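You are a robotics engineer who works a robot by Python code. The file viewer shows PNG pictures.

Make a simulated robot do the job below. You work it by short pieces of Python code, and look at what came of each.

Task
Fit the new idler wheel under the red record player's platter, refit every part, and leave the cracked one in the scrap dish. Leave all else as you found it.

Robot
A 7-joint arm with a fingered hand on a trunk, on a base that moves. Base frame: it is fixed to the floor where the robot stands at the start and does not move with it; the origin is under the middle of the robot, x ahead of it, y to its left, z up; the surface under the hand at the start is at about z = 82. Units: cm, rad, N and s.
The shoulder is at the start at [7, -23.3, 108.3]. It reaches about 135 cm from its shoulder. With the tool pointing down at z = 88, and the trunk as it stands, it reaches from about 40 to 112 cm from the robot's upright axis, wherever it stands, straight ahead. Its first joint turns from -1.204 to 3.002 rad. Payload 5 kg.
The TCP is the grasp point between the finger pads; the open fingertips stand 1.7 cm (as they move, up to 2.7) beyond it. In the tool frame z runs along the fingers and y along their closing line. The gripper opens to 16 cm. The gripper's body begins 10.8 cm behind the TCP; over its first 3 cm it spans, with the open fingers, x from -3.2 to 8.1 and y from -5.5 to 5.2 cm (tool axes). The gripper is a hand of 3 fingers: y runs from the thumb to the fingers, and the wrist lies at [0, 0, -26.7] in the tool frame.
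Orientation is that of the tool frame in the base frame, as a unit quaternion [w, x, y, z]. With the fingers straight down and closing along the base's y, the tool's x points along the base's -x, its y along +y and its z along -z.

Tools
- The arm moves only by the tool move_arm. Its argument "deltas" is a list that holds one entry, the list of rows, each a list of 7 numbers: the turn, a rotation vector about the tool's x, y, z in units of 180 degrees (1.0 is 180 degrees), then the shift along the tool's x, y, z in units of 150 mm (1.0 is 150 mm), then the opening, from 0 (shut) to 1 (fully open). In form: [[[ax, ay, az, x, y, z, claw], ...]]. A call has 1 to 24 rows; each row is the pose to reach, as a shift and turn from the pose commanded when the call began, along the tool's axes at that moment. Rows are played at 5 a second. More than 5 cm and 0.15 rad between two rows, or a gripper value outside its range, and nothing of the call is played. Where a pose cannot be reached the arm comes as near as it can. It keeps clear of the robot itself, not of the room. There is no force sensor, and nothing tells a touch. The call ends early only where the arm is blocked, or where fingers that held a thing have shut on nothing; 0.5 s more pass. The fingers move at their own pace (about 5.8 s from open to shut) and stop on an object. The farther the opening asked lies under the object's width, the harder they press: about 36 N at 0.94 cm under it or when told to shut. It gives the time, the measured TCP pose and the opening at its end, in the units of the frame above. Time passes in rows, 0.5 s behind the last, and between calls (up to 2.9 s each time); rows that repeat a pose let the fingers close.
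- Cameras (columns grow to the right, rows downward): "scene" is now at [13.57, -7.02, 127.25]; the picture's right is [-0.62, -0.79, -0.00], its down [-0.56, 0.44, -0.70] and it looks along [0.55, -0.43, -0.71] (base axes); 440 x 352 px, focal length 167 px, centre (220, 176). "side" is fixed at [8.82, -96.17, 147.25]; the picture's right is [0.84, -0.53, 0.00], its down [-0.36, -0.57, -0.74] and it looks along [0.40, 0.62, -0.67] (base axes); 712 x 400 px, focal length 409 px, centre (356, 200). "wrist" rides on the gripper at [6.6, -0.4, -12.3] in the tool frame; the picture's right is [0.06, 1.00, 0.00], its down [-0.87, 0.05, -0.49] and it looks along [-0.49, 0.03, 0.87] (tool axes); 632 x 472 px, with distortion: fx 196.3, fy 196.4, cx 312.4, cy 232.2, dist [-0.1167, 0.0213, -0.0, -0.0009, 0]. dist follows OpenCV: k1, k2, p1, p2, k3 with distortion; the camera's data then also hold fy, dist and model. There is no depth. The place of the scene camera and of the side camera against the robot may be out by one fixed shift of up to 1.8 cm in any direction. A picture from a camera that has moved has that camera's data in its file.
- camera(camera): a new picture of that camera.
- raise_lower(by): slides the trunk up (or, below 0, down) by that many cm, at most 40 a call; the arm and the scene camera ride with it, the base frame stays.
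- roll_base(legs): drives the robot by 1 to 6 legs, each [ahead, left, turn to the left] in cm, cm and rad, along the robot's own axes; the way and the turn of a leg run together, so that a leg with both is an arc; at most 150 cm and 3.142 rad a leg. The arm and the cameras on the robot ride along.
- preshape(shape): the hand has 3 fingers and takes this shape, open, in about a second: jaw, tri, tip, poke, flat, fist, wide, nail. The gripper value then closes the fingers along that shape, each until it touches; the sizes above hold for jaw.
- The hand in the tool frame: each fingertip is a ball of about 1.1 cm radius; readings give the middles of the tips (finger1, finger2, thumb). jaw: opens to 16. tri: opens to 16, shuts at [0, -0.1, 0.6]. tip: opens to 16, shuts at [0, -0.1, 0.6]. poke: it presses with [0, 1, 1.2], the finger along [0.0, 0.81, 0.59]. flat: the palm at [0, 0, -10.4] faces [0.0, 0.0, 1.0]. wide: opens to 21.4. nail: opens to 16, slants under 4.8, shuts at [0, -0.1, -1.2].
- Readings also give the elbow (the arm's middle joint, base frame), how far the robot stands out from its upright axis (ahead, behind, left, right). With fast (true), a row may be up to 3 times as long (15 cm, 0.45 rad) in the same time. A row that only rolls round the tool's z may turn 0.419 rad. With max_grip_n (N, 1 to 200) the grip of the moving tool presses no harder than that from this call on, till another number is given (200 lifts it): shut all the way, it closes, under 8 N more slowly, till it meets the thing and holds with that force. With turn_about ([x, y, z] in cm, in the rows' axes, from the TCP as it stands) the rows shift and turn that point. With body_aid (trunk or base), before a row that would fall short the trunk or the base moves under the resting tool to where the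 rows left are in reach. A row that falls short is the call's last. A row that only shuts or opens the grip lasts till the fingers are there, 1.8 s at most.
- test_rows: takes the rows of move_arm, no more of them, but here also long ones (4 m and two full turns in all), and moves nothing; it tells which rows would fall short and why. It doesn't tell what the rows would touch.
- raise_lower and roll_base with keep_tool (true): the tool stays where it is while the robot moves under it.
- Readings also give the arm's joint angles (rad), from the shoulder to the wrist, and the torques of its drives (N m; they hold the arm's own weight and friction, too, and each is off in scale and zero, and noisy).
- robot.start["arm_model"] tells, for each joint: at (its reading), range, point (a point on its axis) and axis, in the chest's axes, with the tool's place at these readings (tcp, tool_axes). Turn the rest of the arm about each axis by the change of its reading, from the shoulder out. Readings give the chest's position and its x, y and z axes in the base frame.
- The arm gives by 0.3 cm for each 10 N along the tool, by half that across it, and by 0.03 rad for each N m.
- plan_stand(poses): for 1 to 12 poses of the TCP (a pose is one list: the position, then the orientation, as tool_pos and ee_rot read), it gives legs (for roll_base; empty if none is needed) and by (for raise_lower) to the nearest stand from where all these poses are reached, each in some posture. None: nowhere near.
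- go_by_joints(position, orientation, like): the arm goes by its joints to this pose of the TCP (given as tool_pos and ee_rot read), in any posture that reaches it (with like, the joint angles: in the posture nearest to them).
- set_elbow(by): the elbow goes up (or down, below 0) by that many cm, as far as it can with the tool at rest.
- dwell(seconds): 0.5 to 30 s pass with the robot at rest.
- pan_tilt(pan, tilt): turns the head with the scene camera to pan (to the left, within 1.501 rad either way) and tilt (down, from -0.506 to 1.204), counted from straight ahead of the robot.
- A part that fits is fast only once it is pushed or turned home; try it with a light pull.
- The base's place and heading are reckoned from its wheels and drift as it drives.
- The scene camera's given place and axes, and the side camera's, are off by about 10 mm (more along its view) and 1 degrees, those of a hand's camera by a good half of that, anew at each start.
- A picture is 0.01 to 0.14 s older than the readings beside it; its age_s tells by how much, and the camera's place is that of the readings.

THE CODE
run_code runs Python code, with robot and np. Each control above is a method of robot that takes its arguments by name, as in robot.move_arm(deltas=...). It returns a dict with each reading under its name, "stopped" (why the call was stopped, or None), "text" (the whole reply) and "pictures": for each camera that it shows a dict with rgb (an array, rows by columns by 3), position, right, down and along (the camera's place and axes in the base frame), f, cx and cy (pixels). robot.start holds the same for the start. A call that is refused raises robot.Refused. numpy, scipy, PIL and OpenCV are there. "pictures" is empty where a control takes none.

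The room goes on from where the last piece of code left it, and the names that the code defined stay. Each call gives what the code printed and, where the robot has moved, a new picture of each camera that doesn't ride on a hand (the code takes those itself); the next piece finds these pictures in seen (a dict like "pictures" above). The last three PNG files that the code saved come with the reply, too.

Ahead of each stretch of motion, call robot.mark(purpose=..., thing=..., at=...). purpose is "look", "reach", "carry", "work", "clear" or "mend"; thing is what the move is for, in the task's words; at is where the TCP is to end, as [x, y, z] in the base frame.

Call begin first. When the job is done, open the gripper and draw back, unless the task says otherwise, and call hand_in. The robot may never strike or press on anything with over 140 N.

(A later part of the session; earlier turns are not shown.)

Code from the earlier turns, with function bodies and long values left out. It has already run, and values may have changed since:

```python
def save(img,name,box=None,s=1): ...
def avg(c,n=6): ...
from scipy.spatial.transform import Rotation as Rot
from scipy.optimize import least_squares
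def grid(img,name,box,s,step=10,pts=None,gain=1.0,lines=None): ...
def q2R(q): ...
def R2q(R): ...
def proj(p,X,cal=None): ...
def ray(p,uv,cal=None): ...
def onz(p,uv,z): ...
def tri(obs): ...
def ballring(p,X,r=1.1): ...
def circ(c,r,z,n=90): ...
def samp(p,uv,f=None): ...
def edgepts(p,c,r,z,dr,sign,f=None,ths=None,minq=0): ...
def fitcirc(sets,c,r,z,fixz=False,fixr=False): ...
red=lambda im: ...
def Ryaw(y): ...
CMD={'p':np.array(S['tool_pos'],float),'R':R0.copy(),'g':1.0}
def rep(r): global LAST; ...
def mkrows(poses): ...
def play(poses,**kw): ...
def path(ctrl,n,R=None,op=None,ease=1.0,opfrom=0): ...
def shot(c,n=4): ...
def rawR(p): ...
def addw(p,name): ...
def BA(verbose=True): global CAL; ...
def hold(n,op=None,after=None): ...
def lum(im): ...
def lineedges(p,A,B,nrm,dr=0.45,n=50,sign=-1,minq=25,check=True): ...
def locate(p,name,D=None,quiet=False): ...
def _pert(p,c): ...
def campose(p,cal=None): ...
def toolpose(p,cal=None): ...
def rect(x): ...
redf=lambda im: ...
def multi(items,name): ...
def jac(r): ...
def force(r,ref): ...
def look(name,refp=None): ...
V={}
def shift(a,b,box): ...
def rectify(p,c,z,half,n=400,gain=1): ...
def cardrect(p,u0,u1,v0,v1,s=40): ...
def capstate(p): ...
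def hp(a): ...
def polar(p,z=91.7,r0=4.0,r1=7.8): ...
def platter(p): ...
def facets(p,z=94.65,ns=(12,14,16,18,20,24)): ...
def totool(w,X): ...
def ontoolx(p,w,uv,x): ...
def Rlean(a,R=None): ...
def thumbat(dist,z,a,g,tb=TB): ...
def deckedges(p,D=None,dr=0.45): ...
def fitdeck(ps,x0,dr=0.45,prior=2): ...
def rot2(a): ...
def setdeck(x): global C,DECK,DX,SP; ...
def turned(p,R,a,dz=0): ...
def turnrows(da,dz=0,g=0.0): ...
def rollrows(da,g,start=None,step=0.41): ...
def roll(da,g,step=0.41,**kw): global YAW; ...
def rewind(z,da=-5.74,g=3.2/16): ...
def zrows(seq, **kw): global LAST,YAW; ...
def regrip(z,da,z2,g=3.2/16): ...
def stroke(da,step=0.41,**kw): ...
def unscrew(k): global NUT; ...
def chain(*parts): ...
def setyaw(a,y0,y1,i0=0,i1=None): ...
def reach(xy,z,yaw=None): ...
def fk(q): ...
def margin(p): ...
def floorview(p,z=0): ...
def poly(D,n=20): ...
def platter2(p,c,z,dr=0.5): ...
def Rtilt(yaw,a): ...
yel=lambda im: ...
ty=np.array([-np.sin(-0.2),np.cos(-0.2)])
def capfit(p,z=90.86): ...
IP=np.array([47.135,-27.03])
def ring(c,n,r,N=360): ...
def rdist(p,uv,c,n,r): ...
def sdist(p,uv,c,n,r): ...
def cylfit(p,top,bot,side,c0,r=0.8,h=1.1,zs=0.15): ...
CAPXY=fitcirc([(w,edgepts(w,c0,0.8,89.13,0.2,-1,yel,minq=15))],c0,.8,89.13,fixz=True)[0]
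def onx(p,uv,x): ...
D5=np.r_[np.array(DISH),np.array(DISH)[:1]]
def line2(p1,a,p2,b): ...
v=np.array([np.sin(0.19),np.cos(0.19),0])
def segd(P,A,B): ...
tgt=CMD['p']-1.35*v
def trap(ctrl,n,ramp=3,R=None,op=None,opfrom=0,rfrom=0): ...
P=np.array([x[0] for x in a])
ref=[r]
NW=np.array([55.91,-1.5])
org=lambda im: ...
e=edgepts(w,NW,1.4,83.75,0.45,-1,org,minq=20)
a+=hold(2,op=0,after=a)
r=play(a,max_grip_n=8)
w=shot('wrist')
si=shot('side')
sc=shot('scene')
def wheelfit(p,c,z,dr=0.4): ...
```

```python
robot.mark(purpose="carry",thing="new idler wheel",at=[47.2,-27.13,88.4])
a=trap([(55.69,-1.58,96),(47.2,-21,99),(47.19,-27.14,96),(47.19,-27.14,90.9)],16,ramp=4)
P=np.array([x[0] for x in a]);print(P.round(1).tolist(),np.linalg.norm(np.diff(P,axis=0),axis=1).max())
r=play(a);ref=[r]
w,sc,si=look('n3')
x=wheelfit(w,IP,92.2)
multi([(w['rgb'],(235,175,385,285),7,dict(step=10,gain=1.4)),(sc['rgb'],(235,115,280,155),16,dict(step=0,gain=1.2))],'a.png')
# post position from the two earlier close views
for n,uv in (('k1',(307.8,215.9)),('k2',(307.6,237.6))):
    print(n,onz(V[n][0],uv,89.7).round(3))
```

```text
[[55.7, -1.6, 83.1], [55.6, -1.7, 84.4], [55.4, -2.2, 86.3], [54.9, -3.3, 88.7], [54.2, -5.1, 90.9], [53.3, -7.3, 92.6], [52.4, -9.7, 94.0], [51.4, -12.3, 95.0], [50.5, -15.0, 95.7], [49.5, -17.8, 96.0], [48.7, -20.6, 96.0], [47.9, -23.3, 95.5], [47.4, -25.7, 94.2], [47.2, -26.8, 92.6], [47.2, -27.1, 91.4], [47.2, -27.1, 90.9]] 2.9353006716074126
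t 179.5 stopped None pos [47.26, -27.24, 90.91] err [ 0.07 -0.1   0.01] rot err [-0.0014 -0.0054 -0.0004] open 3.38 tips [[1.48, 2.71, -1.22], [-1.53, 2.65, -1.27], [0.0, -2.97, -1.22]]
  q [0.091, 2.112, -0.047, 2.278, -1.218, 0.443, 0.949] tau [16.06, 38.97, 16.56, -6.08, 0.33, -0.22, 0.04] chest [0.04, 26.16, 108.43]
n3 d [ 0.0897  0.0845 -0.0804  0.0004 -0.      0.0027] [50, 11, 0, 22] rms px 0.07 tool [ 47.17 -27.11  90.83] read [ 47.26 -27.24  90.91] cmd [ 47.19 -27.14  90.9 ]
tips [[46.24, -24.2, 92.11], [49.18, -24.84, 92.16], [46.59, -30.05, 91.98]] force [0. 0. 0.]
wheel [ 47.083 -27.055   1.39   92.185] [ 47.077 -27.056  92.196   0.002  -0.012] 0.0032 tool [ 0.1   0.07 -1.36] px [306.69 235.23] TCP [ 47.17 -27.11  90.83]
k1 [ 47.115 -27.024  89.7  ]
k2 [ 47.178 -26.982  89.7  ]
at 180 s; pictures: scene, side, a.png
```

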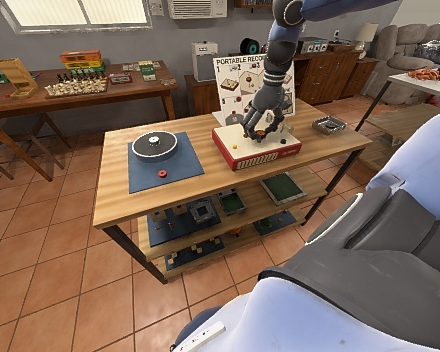

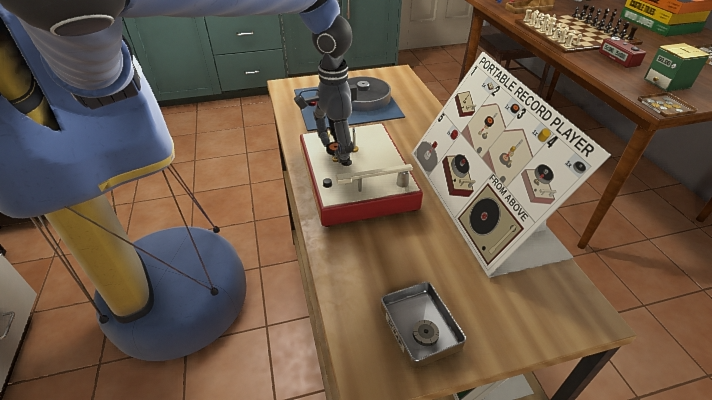

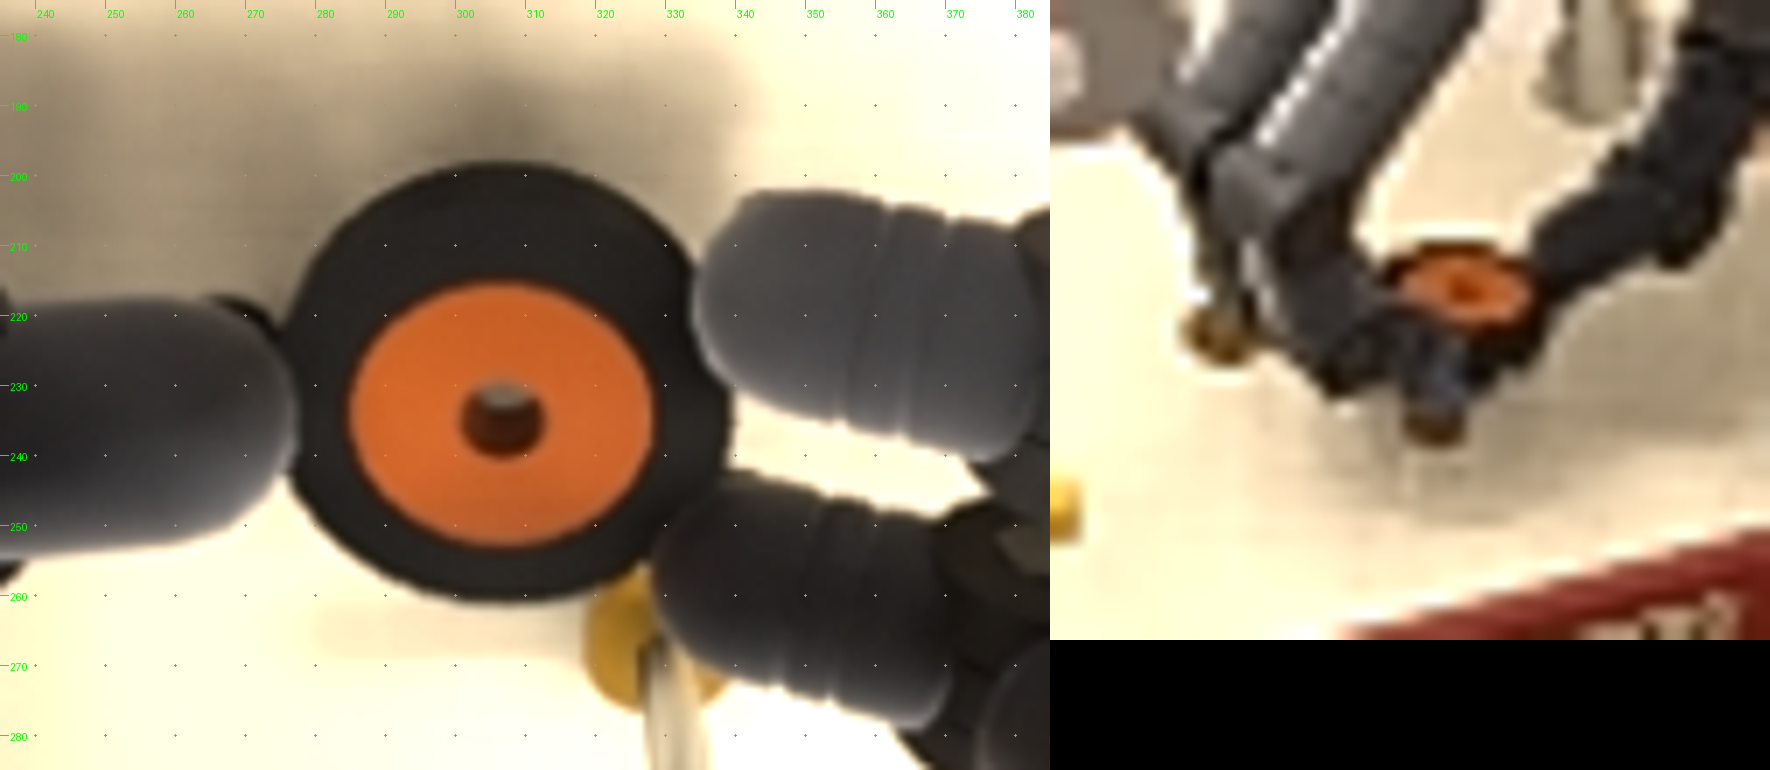

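```python
p0=CMD['p']+[0.06,0.04,0]
a=path([p0+[0,0,-0.3],p0+[0,0,-1.3]],3,R=Rtilt(-0.2,0.018),ease=0.5)
r=play(a)
w,sc,si=look('n4')
x=wheelfit(w,IP,90.9)
multi([(w['rgb'],(275,205,340,270),14,dict(step=10,gain=1.6,lines=[proj(w,circ(IP,.25,90.45))])),(sc['rgb'],(235,115,280,155),16,dict(step=0,gain=1.2))],'a.png')
```

```text
t 180.5 stopped None pos [47.26, -27.16, 89.69] err [ 0.01 -0.06  0.09] rot err [-0.0065 -0.0056  0.0016] open 3.38 tips [[1.48, 2.71, -1.22], [-1.53, 2.65, -1.27], [0.0, -2.97, -1.22]]
  q [0.066, 2.107, -0.044, 2.286, -1.211, 0.412, 0.962] tau [16.08, 38.29, 16.95, -6.72, 0.48, -0.24, 0.02] chest [0.04, 26.17, 108.43]
n4 d [-0.026   0.0955  0.0794  0.0004  0.0005  0.0011] [50, 13, 0, 19] rms px 0.11 tool [ 47.27 -27.03  89.62] read [ 47.26 -27.16  89.69] cmd [ 47.25 -27.1   89.6 ]
tips [[46.34, -24.09, 90.87], [49.28, -24.74, 90.93], [46.69, -29.95, 90.81]] force [0.5 0.2 0.4]
wheel [ 47.182 -26.953   1.39   90.981] [ 47.183 -26.953  90.978  -0.      0.002] 0.0031 tool [ 0.1   0.07 -1.35] px [306.69 235.23] TCP [ 47.27 -27.03  89.62]
at 181 s; pictures: scene, side, a.png
```

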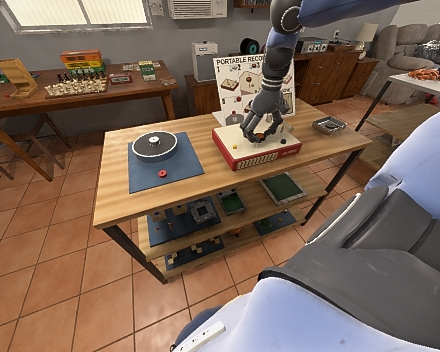

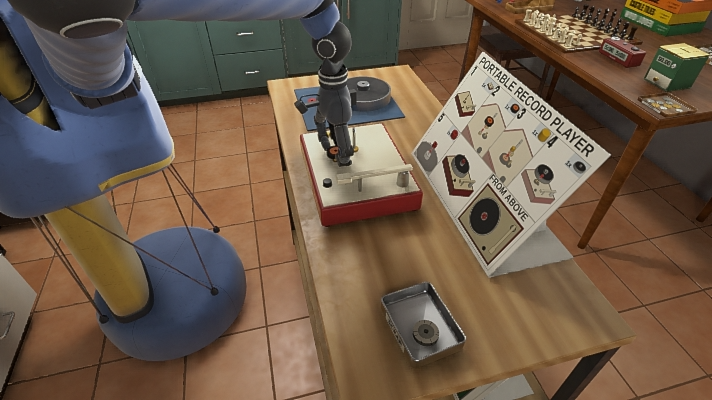

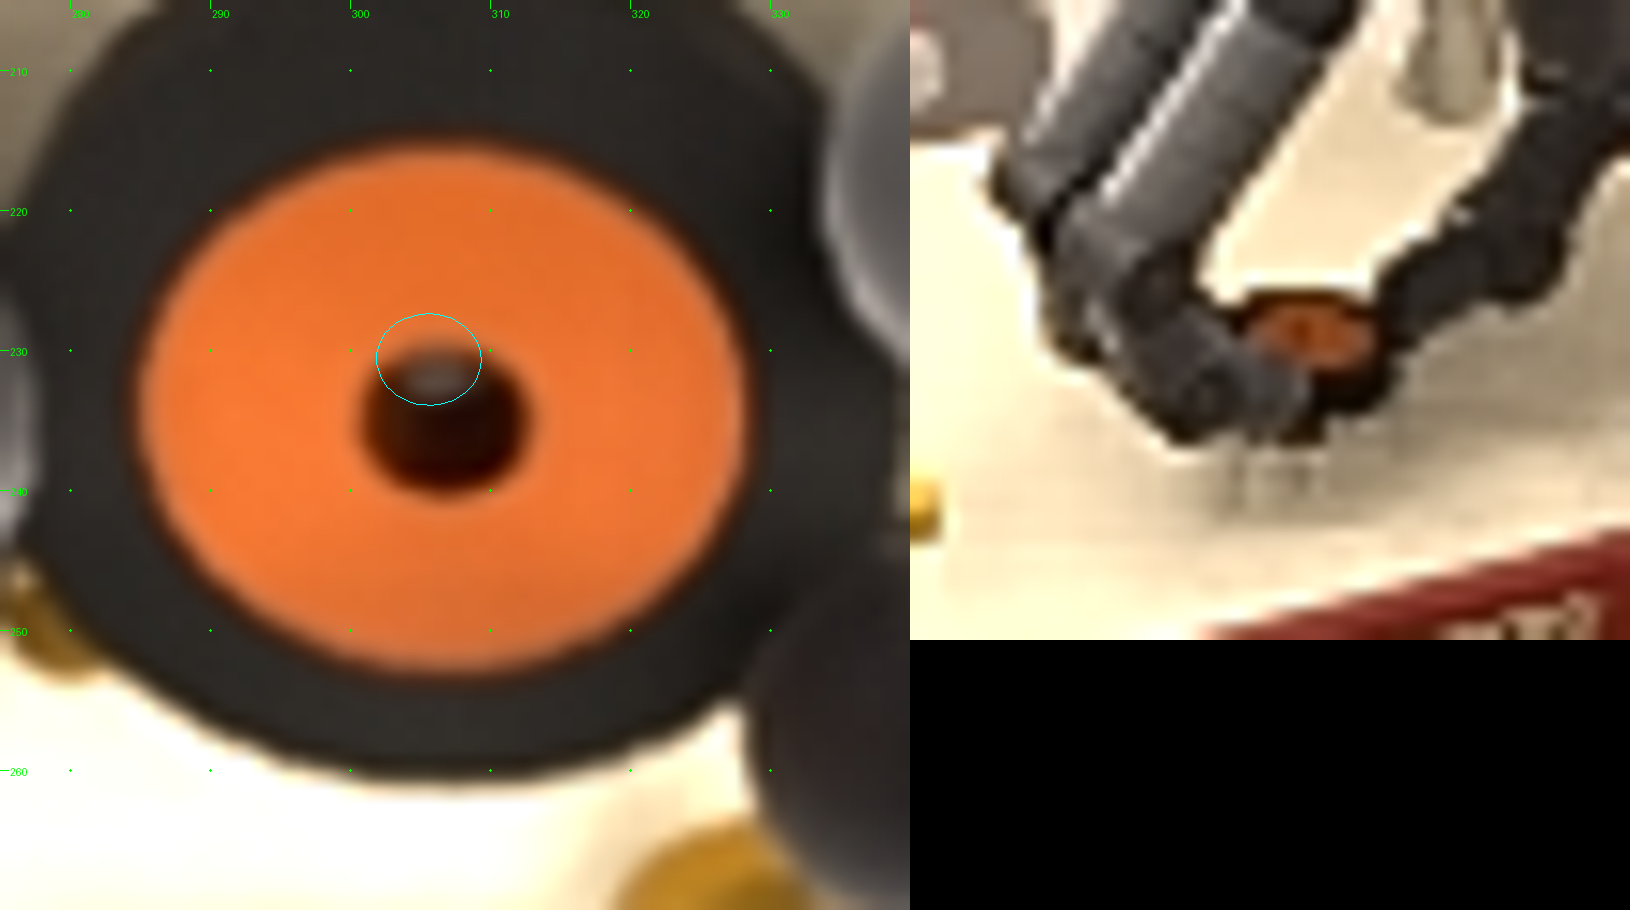

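```python
p0=CMD['p']+[-0.04,-0.055,0]
a=[(p0+[0,0,-0.15],CMD['R'],0),(p0+[0,0,-0.5],CMD['R'],0),(p0+[0,0,-0.95],CMD['R'],0),(p0+[0,0,-1.28],CMD['R'],0)]
r=play(a)
w,sc,si=look('n5')
x=wheelfit(w,IP,89.73)
multi([(w['rgb'],(275,205,340,270),14,dict(step=10,gain=1.6,lines=[proj(w,circ(IP,.25,90.45))])),(sc['rgb'],(235,115,280,155),16,dict(step=0,gain=1.2))],'a.png')
```

```text
t 181.6 stopped None pos [47.24, -27.13, 88.55] err [0.03 0.03 0.23] rot err [-0.0063 -0.0036  0.0036] open 3.4 tips [[1.48, 2.71, -1.22], [-1.53, 2.65, -1.27], [-0.06, -3.05, -1.39]]
  q [0.056, 2.093, -0.052, 2.29, -1.206, 0.389, 0.965] tau [15.23, 36.83, 14.96, -6.05, 0.76, -0.58, -0.07] chest [0.02, 26.18, 108.43]
n5 d [0.0128 0.1612 0.0408 0.0004 0.     0.0024] [50, 14, 0, 11] rms px 0.13 tool [ 47.23 -27.08  88.39] read [ 47.24 -27.13  88.55] cmd [ 47.21 -27.16  88.32]
tips [[46.3, -24.14, 89.63], [49.24, -24.79, 89.7], [46.69, -30.1, 89.75]] force [ 2.  -0.1 -5.4]
wheel [ 47.132 -26.989   1.39   89.82 ] [ 47.117 -26.986  89.848   0.009   0.002] 0.0029 tool [ 0.12  0.08 -1.45] px [306.89 235.71] TCP [ 47.23 -27.08  88.39]
at 182 s; pictures: scene, side, a.png
```

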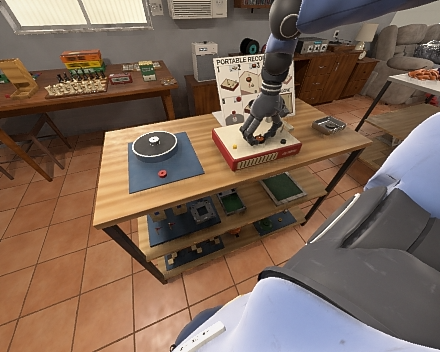

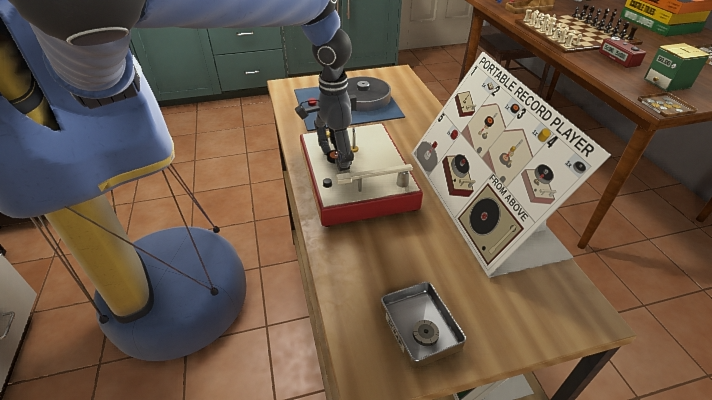

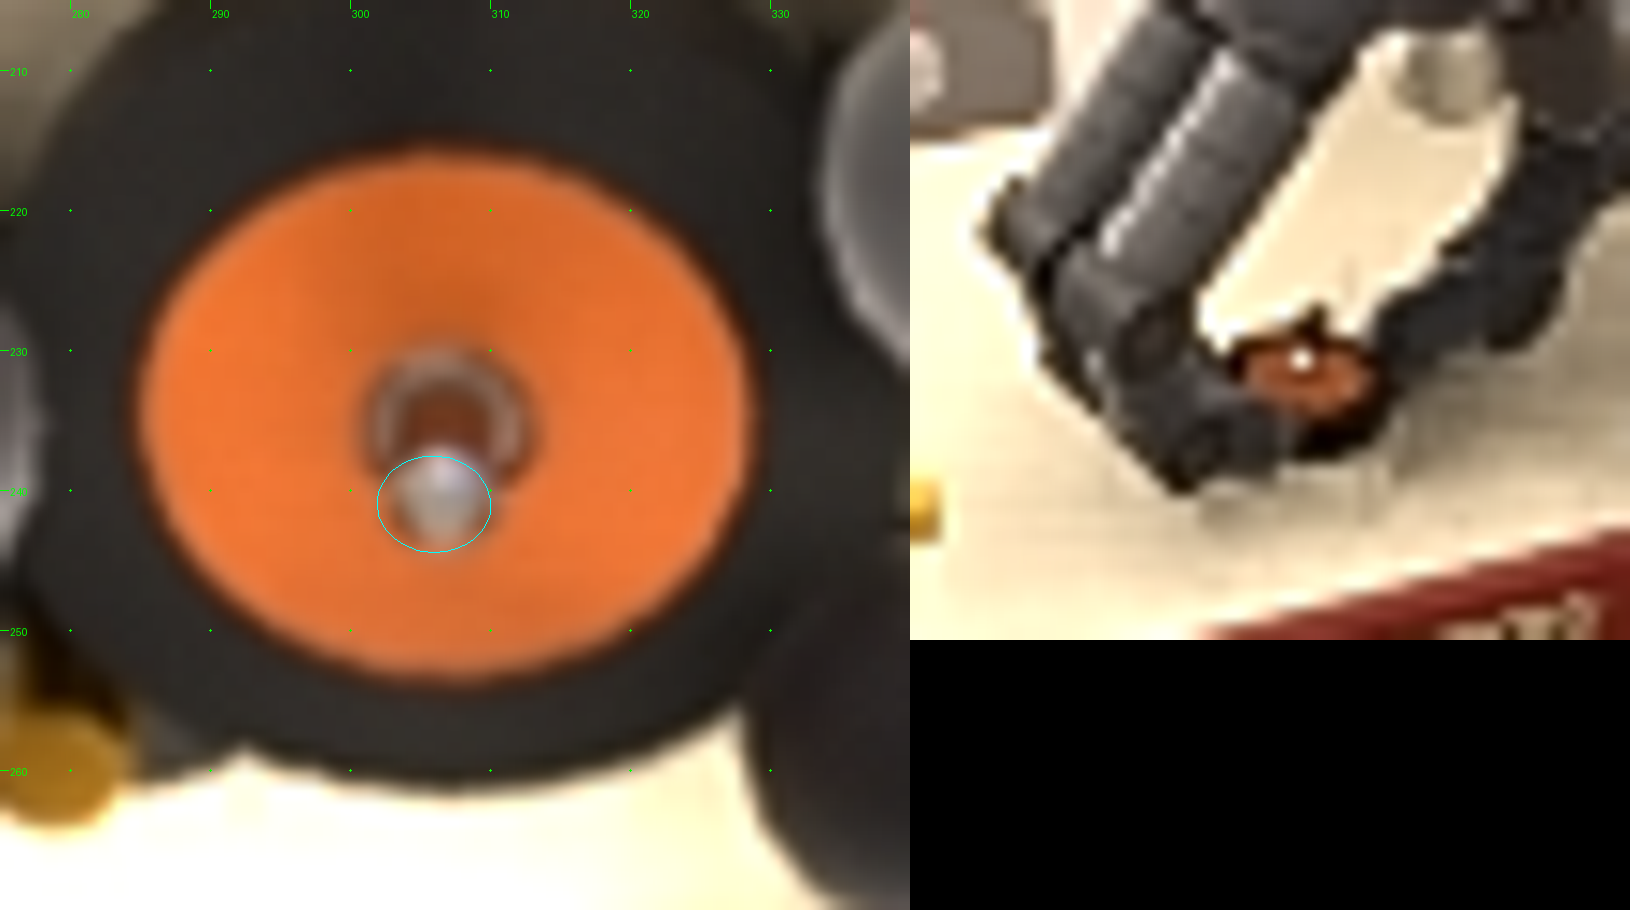

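```python
robot.mark(purpose="clear",thing="new idler wheel",at=[47.2,-27.15,91.5])
r=play(hold(1,op=4.6))
w,sc,si=look('n6');x=wheelfit(w,IP,89.73)
robot.mark(purpose="reach",thing="yellow cap",at=[50.2,-17.35,87.8])
tgt=np.r_[CAPXY[:2]-0.36*ty+[-0.02,-0.02],90.2]
a=path([CMD['p']+[0,0,6],tgt+[0,0,4],tgt],9,R=Rtilt(-0.2,0.025),op=2.4,opfrom=3,ease=0.7)
print(np.array([x[0] for x in a]).round(1).tolist())
r=play(a);ref=[r]
w,sc,si=look('y1')
def capxy(p,c,z):
    e=edgepts(p,c,0.8,z,0.3,-1,yel,minq=15); x,m=fitcirc([(p,e)],c,.79,z,fixz=True);print('cap',x,m,'tool',totool(p,np.r_[x[:2],z]).round(2));return x
capxy(w,CAPXY[:2],89.13)
multi([(V['k2'][0]['rgb'],(290,220,325,255),14,dict(step=5,gain=1.6)),(V['n6'][0]['rgb'],(290,220,325,255),14,dict(step=5,gain=1.6)),(w['rgb'],(200,150,390,290),4,dict(step=0,gain=1.3))],'a.png')
```

```text
t 182.6 stopped None pos [47.28, -27.18, 88.41] err [ 0.07 -0.02  0.09] rot err [-0.0063 -0.0036  0.0036] open 4.72 tips [[1.46, 3.29, -1.14], [-1.48, 3.26, -1.18], [-0.03, -3.47, -1.35]]
  q [0.056, 2.091, -0.054, 2.29, -1.204, 0.386, 0.963] tau [16.31, 39.59, 16.72, -5.82, 0.27, -0.21, 0.13] chest [0.04, 26.16, 108.43]
n6 d [-0.0105  0.0974 -0.0229  0.0005  0.0009  0.003 ] [50, 14, 0, 13] rms px 0.16 tool [ 47.26 -27.12  88.29] read [ 47.28 -27.18  88.41] cmd [ 47.21 -27.16  88.32]
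tips [[46.46, -23.62, 89.46], [49.33, -24.22, 89.51], [46.6, -30.54, 89.6]] force [-0.3 -0.1  0.6]
wheel [ 47.112 -26.992   1.39   89.841] [ 47.102 -26.99   89.86    0.006   0.001] 0.0028 tool [ 0.17  0.11 -1.57] px [307.33 236.03] TCP [ 47.26 -27.12  88.29]
[[47.2, -27.1, 89.1], [47.4, -26.7, 90.4], [47.7, -25.5, 91.8], [48.2, -23.8, 92.7], [48.8, -21.8, 93.0], [49.4, -19.9, 92.8], [49.9, -18.3, 92.1], [50.1, -17.5, 91.0], [50.2, -17.4, 90.2]]
t 184.9 stopped None pos [50.09, -17.44, 90.23] err [-0.08 -0.08  0.03] rot err [-0.0068  0.0012  0.0017] open 2.46 tips [[1.52, 2.19, -1.2], [-1.52, 2.3, -1.19], [0.03, -2.39, -1.31]]
  q [-0.168, 2.204, 0.218, 2.344, -1.094, 0.438, 1.208] tau [21.83, 32.44, 14.94, -6.23, 0.19, -0.12, 0.09] chest [0.09, 26.21, 108.43]
y1 d [ 0.0249  0.2315  0.0205  0.0001 -0.0002  0.0015] [41, 0, 0, 33] rms px 0.08 tool [ 50.21 -17.34  90.22] read [ 50.09 -17.44  90.23] cmd [ 50.17 -17.36  90.2 ]
tips [[49.14, -14.92, 91.45], [52.15, -15.41, 91.45], [49.7, -19.7, 91.48]] force [0. 0. 0.]
cap [ 50.261 -16.982   0.778  89.13 ] 0.079 tool [0.02 0.34 1.09]
at 185 s; pictures: scene, side, a.png
```

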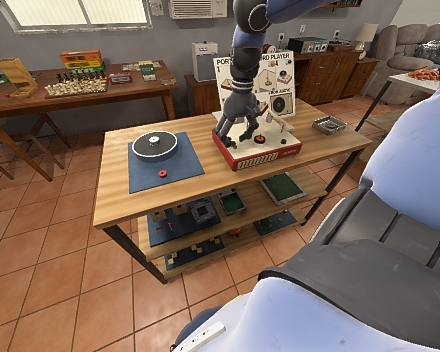

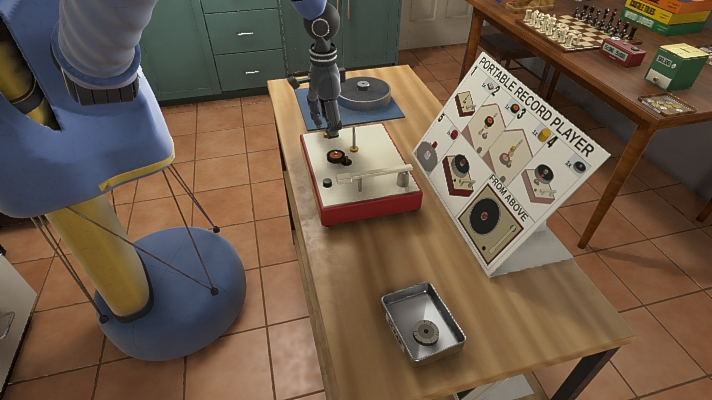

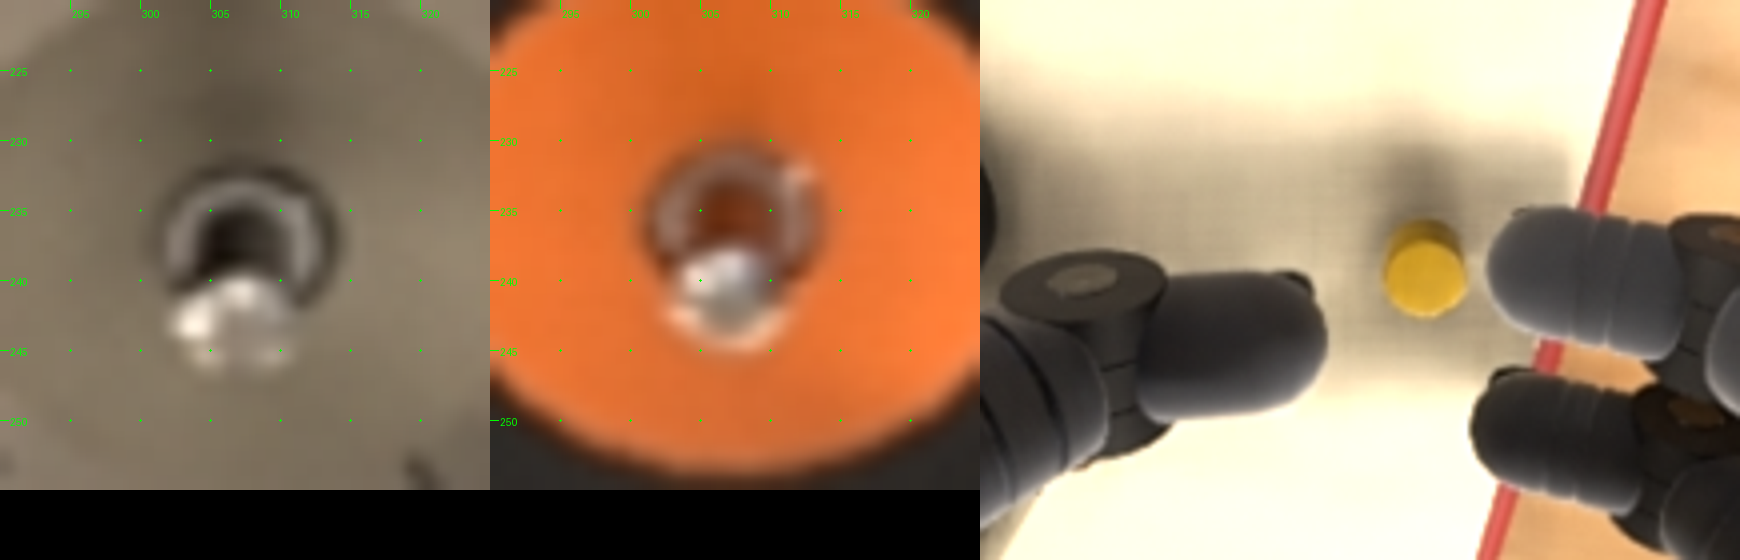

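```python
tgt=CMD['p'].copy();tgt[2]=87.72;tgt[:2]+=[-0.02,-0.02]
a=path([tgt],3); a+=hold(1,after=a); a+=hold(2,op=0,after=a)
r=play(a,max_grip_n=4)
w,sc,si=look('y2')
multi([(w['rgb'],(270,200,350,270),12,dict(step=5,gain=1.7,lines=[proj(w,circ(CAPXY,.8,89.13))])),(sc['rgb'],(215,125,260,160),16,dict(step=0,gain=1.2))],'a.png')
```

```text
t 187.4 stopped None pos [50.22, -17.38, 87.87] err [ 0.07 -0.    0.15] rot err [-0.007  -0.0008  0.0016] open 0.44 tips [[1.48, 0.98, -1.21], [-1.5, 0.98, -1.2], [-0.02, -1.59, -1.45]]
  q [-0.208, 2.19, 0.209, 2.351, -1.075, 0.387, 1.215] tau [20.36, 31.57, 14.52, -4.84, 0.13, -0.17, -0.02] chest [0.16, 26.27, 108.32]
y2 d [ 0.0548  0.2443  0.0277  0.0003  0.0002 -0.0016] [35, 0, 0, 35] rms px 0.12 tool [ 50.26 -17.28  87.74] read [ 50.22 -17.38  87.87] cmd [ 50.15 -17.38  87.72]
tips [[49.0, -16.05, 88.96], [51.92, -16.64, 88.96], [49.96, -18.87, 89.16]] force [ 0.   0.1 -3.7]
at 187 s; pictures: scene, side, a.png
```

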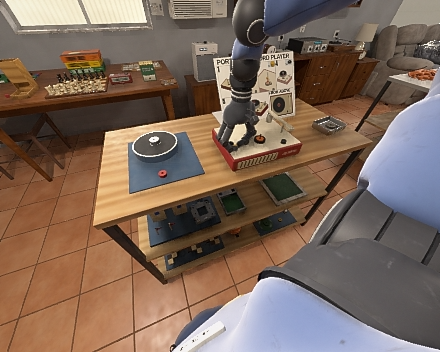

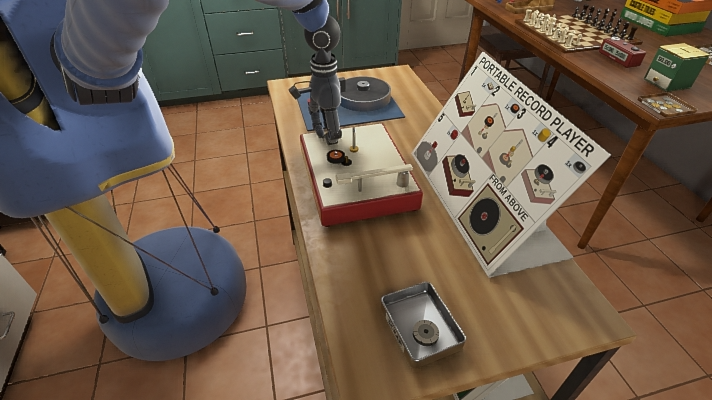

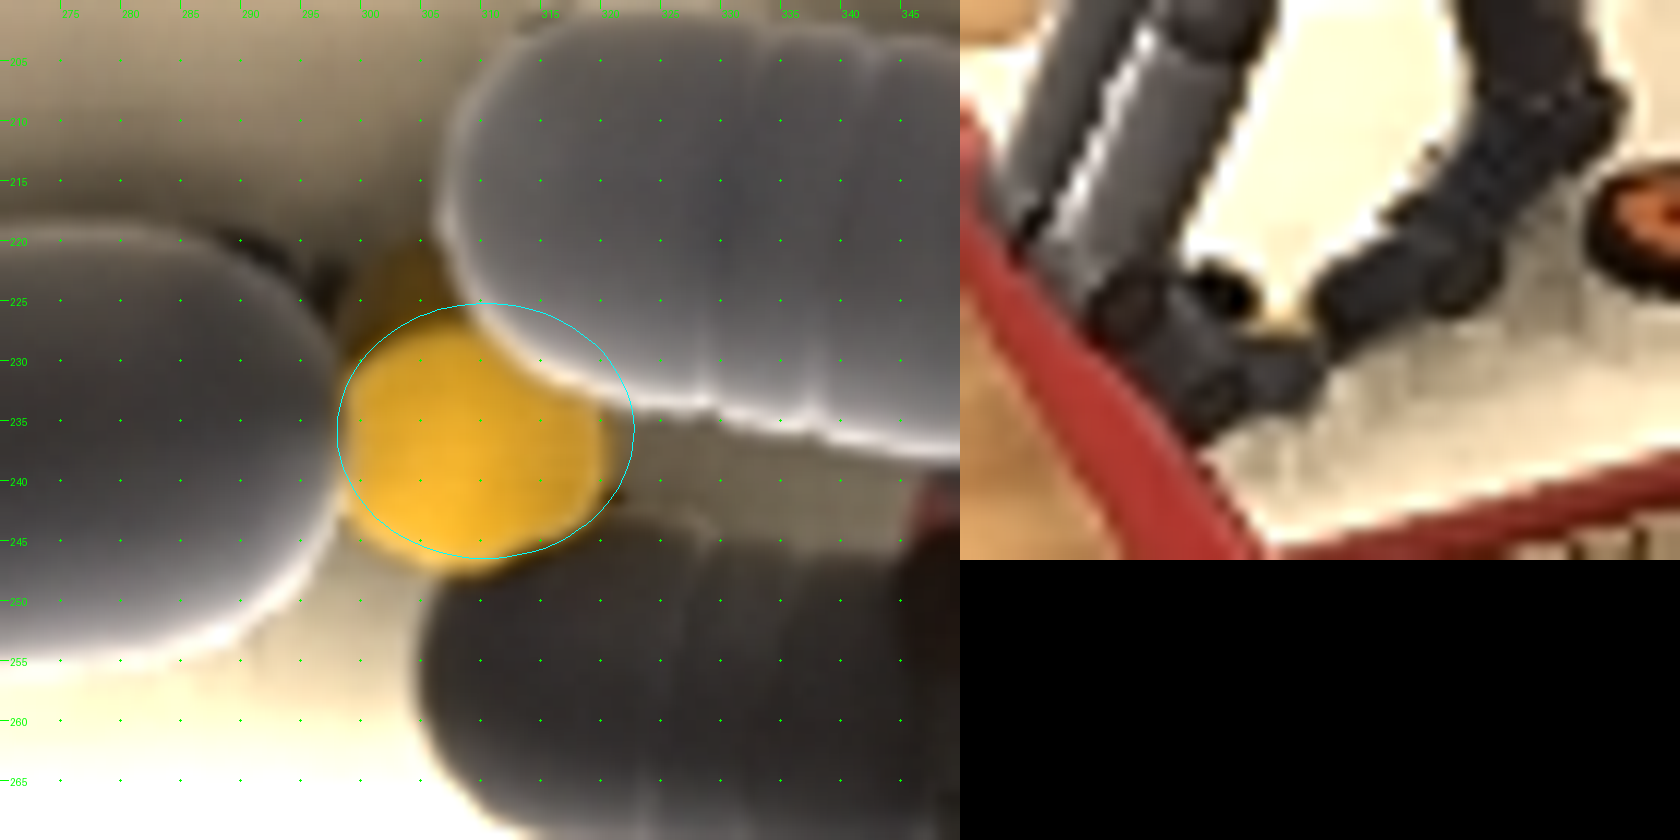

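```python
robot.mark(purpose="carry",thing="yellow cap",at=[47.1,-27.2,89.5])
a=path([CMD['p']+[0,0,0.9]],2,ease=0)
r=play(a)
w,sc,si=look('y3')
multi([(V['y2'][0]['rgb'],(285,210,335,260),16,dict(step=5,gain=1.7)),(w['rgb'],(285,210,335,260),16,dict(step=5,gain=1.7))],'a.png')
```

```text
t 188.2 stopped None pos [50.16, -17.4, 88.52] err [ 0.01 -0.02 -0.1 ] rot err [-0.007  -0.0008  0.0016] open 0.36 tips [[1.5, 1.2, -1.17], [-1.46, 1.04, -1.2], [-0.02, -1.59, -1.45]]
  q [-0.192, 2.194, 0.211, 2.349, -1.082, 0.405, 1.213] tau [21.91, 33.11, 14.58, -6.91, 0.28, -0.08, -0.01] chest [0.18, 26.25, 108.32]
y3 d [ 0.0746  0.1562  0.0307  0.0002 -0.0003  0.0001] [37, 0, 0, 33] rms px 0.09 tool [ 50.19 -17.35  88.67] read [ 50.16 -17.4   88.52] cmd [ 50.15 -17.38  88.62]
tips [[48.94, -15.9, 89.86], [51.81, -16.64, 89.89], [49.88, -18.94, 90.09]] force [0.1 0.  0.9]
at 188 s; pictures: scene, side, a.png
```

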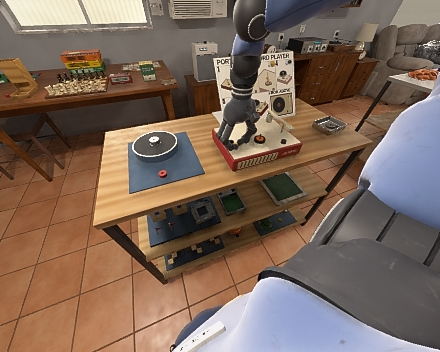

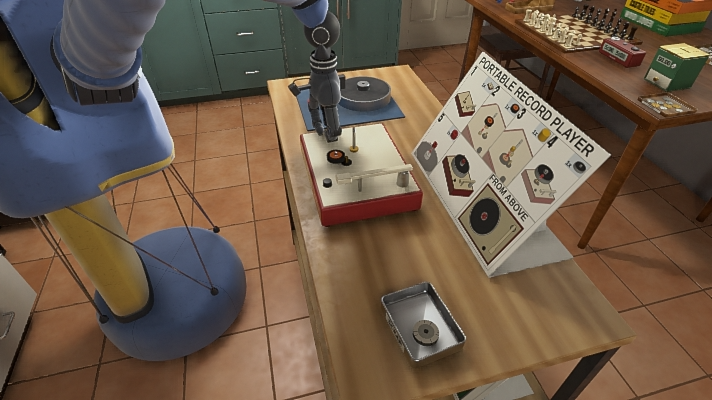

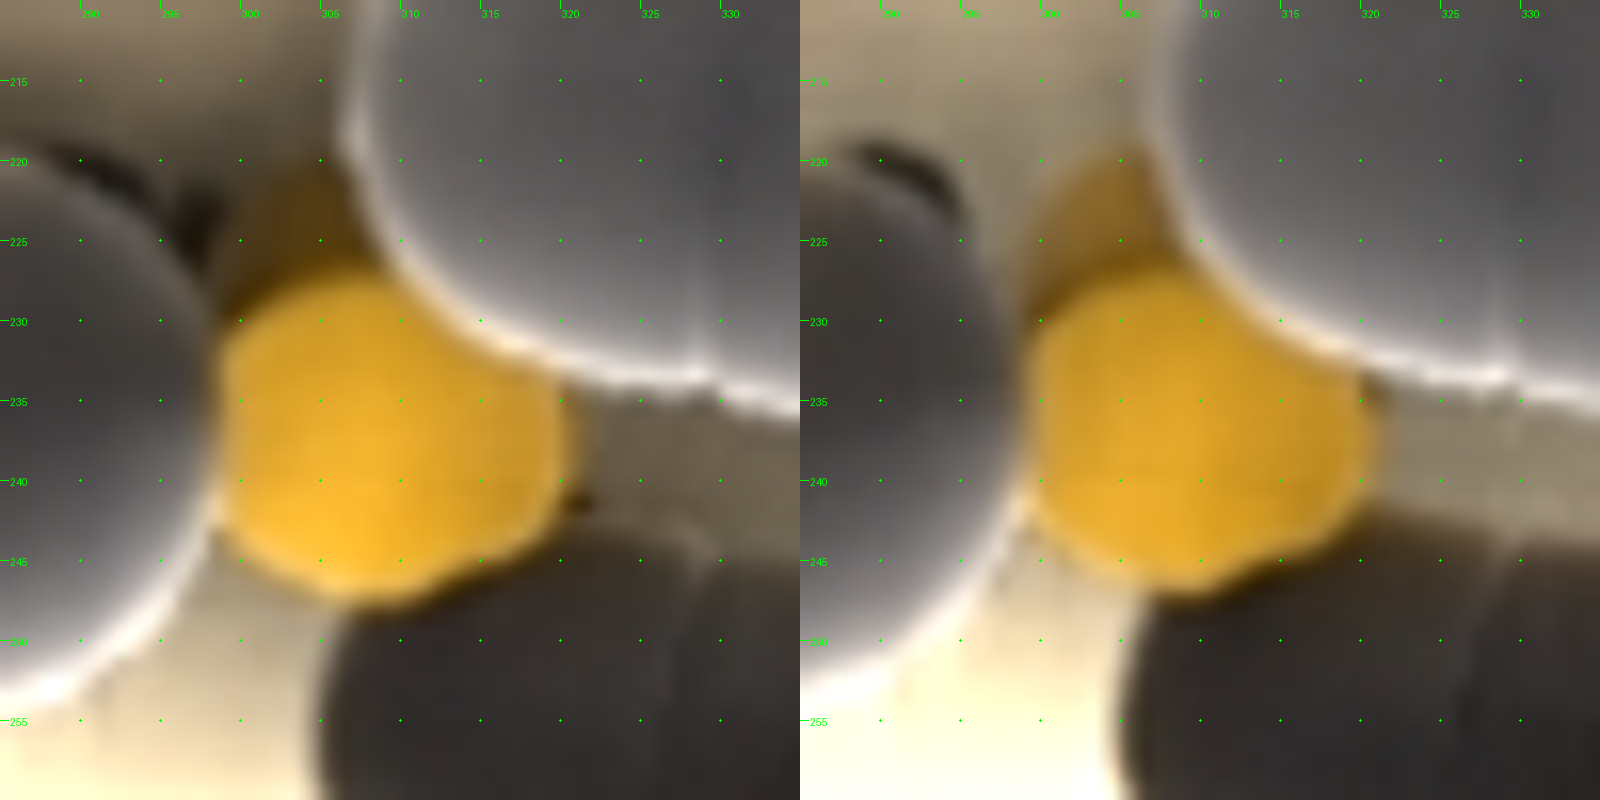

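```python
def arcpts(p,c,r,z,dr,sign,f,arcs,minq=8):
    # arcs: tool-frame angles in degrees
    T,R=toolpose(p);ths=[]
    for a0,a1,n in arcs:
        for a in np.radians(np.linspace(a0,a1,n)):
            d=R@[np.cos(a),np.sin(a),0];ths.append(np.arctan2(d[1],d[0]))
    return edgepts(p,c,r,z,dr,sign,f,ths=ths,minq=minq)
def heldcap(p,ct):
    T,R=toolpose(p);c=T+R@np.array(ct)
    for it in range(2):
        top=np.r_[arcpts(p,c,.79,c[2],.2,-1,lambda im:im[...,0],[(-48,-5,8)]),arcpts(p,c,.79,c[2],.2,-1,yel,[(78,112,6),(182,228,8)])]
        x,m=fitcirc([(p,top)],c,.785,c[2],fixz=True,fixr=True);c=np.r_[x[:2],c[2]]
    bot=arcpts(p,c,.79,c[2]-1.1,.25,-1,lambda im:(im[...,0]-im[...,2])/(im[...,0]+im[...,2]+10)*200,[(-70,-15,10)])
    xb,mb=fitcirc([(p,bot)],c,.8,c[2]-1.1,fixz=True,fixr=True)
    print(p['id'],'top',c.round(3),m,'bottom',xb.round(3),mb,'d',(xb[:2]-c[:2]).round(3),'tool',totool(p,c).round(3),'px',proj(p,c).round(2))
    return c,np.r_[top,bot]
c,e2=heldcap(V['y2'][0],(-0.05,0.2,-1.39))
c,e3=heldcap(V['y3'][0],(-0.05,0.2,-1.33))
off=c-CMD['p'];print(off)
IP=np.array([47.14,-27.01])
tgt=np.r_[IP,90.8+1.1]-off
a=path([CMD['p']+[0,0,3.5],tgt+[0,0.5,2.2],tgt],8,ease=0.8)
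print(np.array([x[0] for x in a]).round(2).tolist())
r=play(a);ref=[r]
w,sc,si=look('y4')
c,e4=heldcap(w,(-0.05,0.2,-1.33))
multi([(w['rgb'],(270,190,345,260),12,dict(step=5,gain=1.7,pts=e4)),(sc['rgb'],(240,118,280,152),20,dict(step=0,gain=1.3))],'a.png')
```

```text
y2 top [ 50.348 -17.084  89.131] 0.284 bottom [ 50.342 -16.992   0.8    88.031] 0.211 d [-0.006  0.092] tool [-0.047  0.237 -1.389] px [309.12 237.59]
y3 top [ 50.275 -17.087  90.004] 0.442 bottom [ 50.246 -17.026   0.8    88.904] 0.184 d [-0.029  0.061] tool [-0.04   0.297 -1.328] px [310.07 237.06]
[0.12752096 0.28982397 1.38414805]
[[50.1, -17.51, 89.32], [49.82, -18.37, 90.38], [49.29, -19.96, 91.2], [48.66, -21.9, 91.67], [48.02, -23.89, 91.81], [47.47, -25.65, 91.61], [47.1, -26.9, 91.09], [47.01, -27.3, 90.52]]
t 190.1 stopped None pos [47.07, -27.41, 90.57] err [ 0.06 -0.11  0.05] rot err [-0.005  -0.001   0.0016] open 0.36 tips [[1.5, 1.2, -1.17], [-1.48, 1.0, -1.2], [-0.02, -1.59, -1.45]]
  q [0.093, 2.101, -0.047, 2.279, -1.23, 0.435, 0.949] tau [14.86, 38.21, 15.95, -6.82, 0.29, -0.16, -0.02] chest [0.17, 26.26, 108.47]
y4 d [ 0.1442  0.2222 -0.1189  0.0004 -0.0002  0.0016] [50, 2, 0, 12] rms px 0.08 tool [ 47.03 -27.25  90.54] read [ 47.07 -27.41  90.57] cmd [ 47.01 -27.3   90.52]
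tips [[45.79, -25.8, 91.73], [48.67, -26.58, 91.76], [46.73, -28.84, 91.96]] force [0. 0. 0.]
y4 top [ 47.093 -27.015  91.874] 0.301 bottom [ 45.969 -28.34    0.8    90.774] 0.062 d [-1.124 -1.325] tool [-0.019  0.268 -1.329] px [309.65 236.76]
at 190 s; pictures: scene, side, a.png
```

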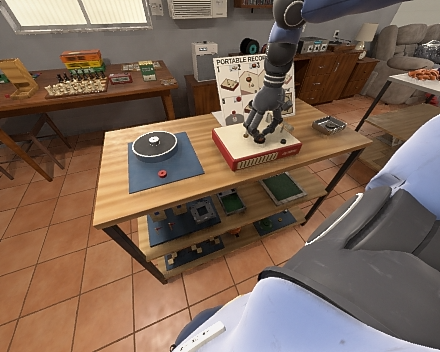

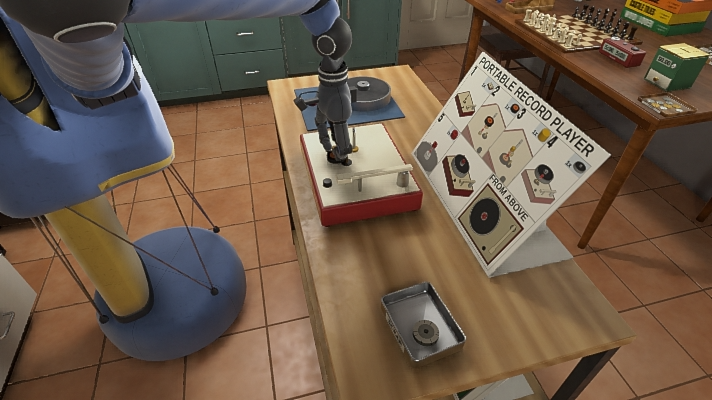

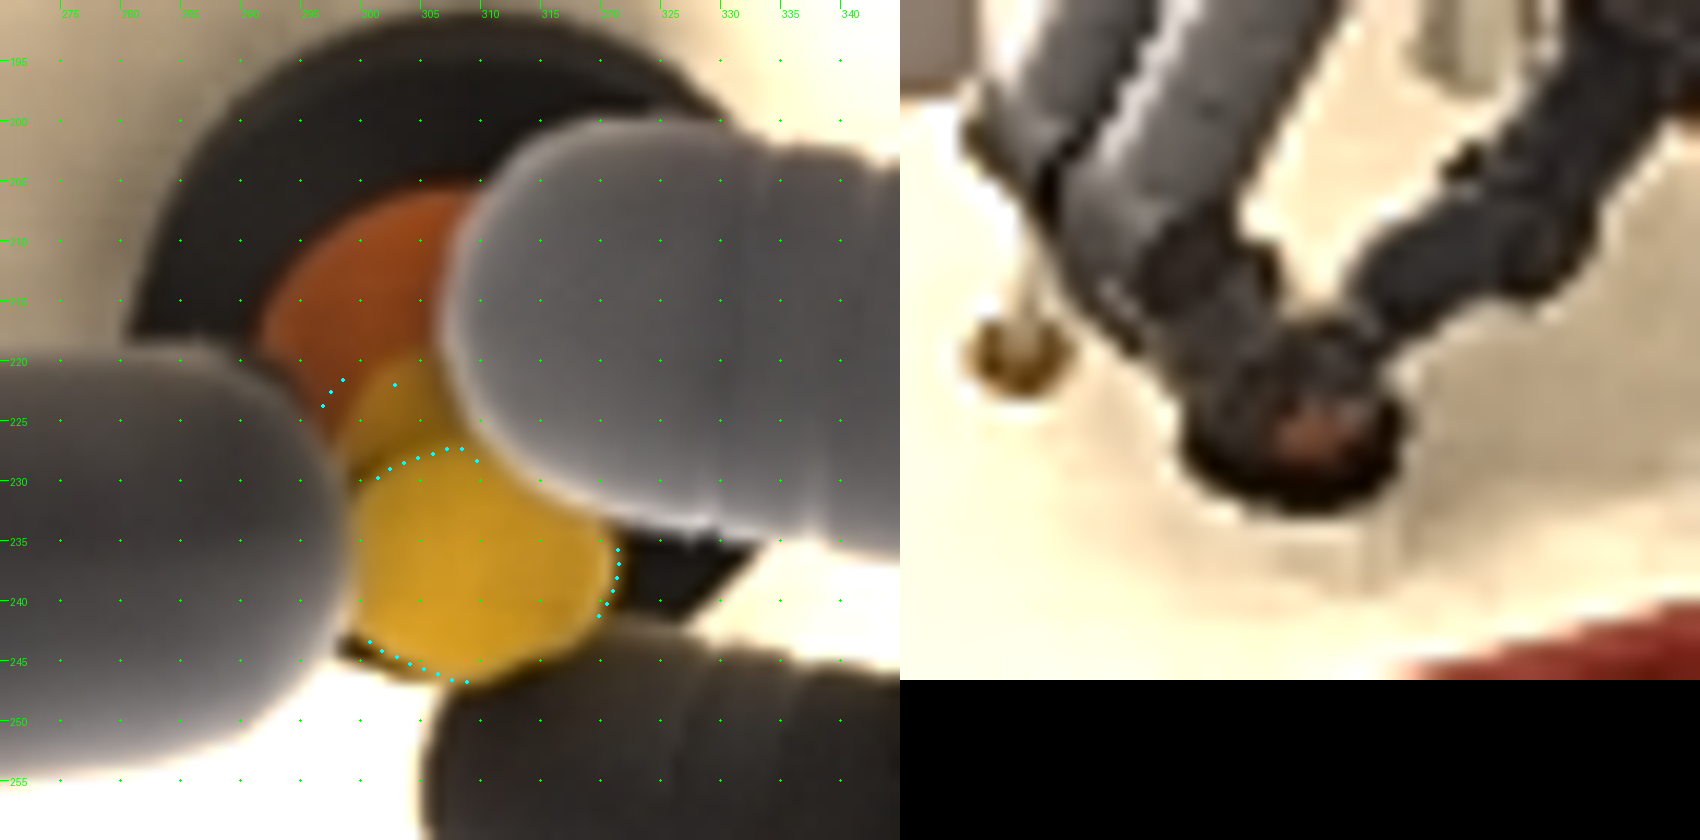

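```python
for nme in ('n6','y4'):
    p=V[nme][0];e=arcpts(p,IP,1.4,89.73,.3,-1,org,[(-85,-3,25)]);print(nme,fitcirc([(p,e)],IP,1.403,89.73,fixz=True,fixr=True))
p0=CMD['p']+[0.05,0.01,0]
a=[(p0+[0,0,-0.15],CMD['R'],0),(p0+[0,0,-0.4],CMD['R'],0),(p0+[0,0,-0.62],CMD['R'],0)]
r=play(a)
w,sc,si=look('y5')
c,e4=heldcap(w,(-0.02,0.27,-1.33))
e=arcpts(w,IP,1.4,89.73,.3,-1,org,[(-75,-3,25)]);print(fitcirc([(w,e)],IP,1.403,89.73,fixz=True,fixr=True))
multi([(w['rgb'],(270,190,345,260),12,dict(step=5,gain=1.7,pts=e4[:22])),(sc['rgb'],(240,118,280,152),20,dict(step=0,gain=1.3))],'a.png')
```

```text
n6 (array([ 47.178, -27.008,   1.403,  89.73 ]), 0.018)
y4 (array([ 47.164, -27.007,   1.403,  89.73 ]), 0.082)
t 191.0 stopped None pos [47.17, -27.26, 89.93] err [0.11 0.03 0.03] rot err [-0.005  -0.001   0.0016] open 0.36 tips [[1.5, 1.2, -1.17], [-1.48, 1.0, -1.2], [-0.02, -1.59, -1.45]]
  q [0.082, 2.096, -0.049, 2.281, -1.227, 0.422, 0.951] tau [15.62, 37.74, 17.14, -6.64, 0.28, -0.3, -0.02] chest [0.17, 26.26, 108.47]
y5 d [ 0.0045  0.0903 -0.0785  0.0005  0.0005  0.0019] [50, 14, 0, 12] rms px 0.1 tool [ 47.09 -27.27  89.87] read [ 47.17 -27.26  89.93] cmd [ 47.06 -27.29  89.9 ]
tips [[45.85, -25.83, 91.07], [48.73, -26.61, 91.1], [46.79, -28.87, 91.29]] force [ 0.4 -0.1  0.7]
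y5 top [ 47.191 -27.028  91.21 ] 0.158 bottom [ 47.219 -27.257   0.8    90.11 ] 0.259 d [ 0.028 -0.229] tool [-0.053  0.288 -1.33 ] px [309.92 237.24]
(array([ 47.154, -27.017,   1.403,  89.73 ]), 0.114)
at 191 s; pictures: scene, side, a.png
```

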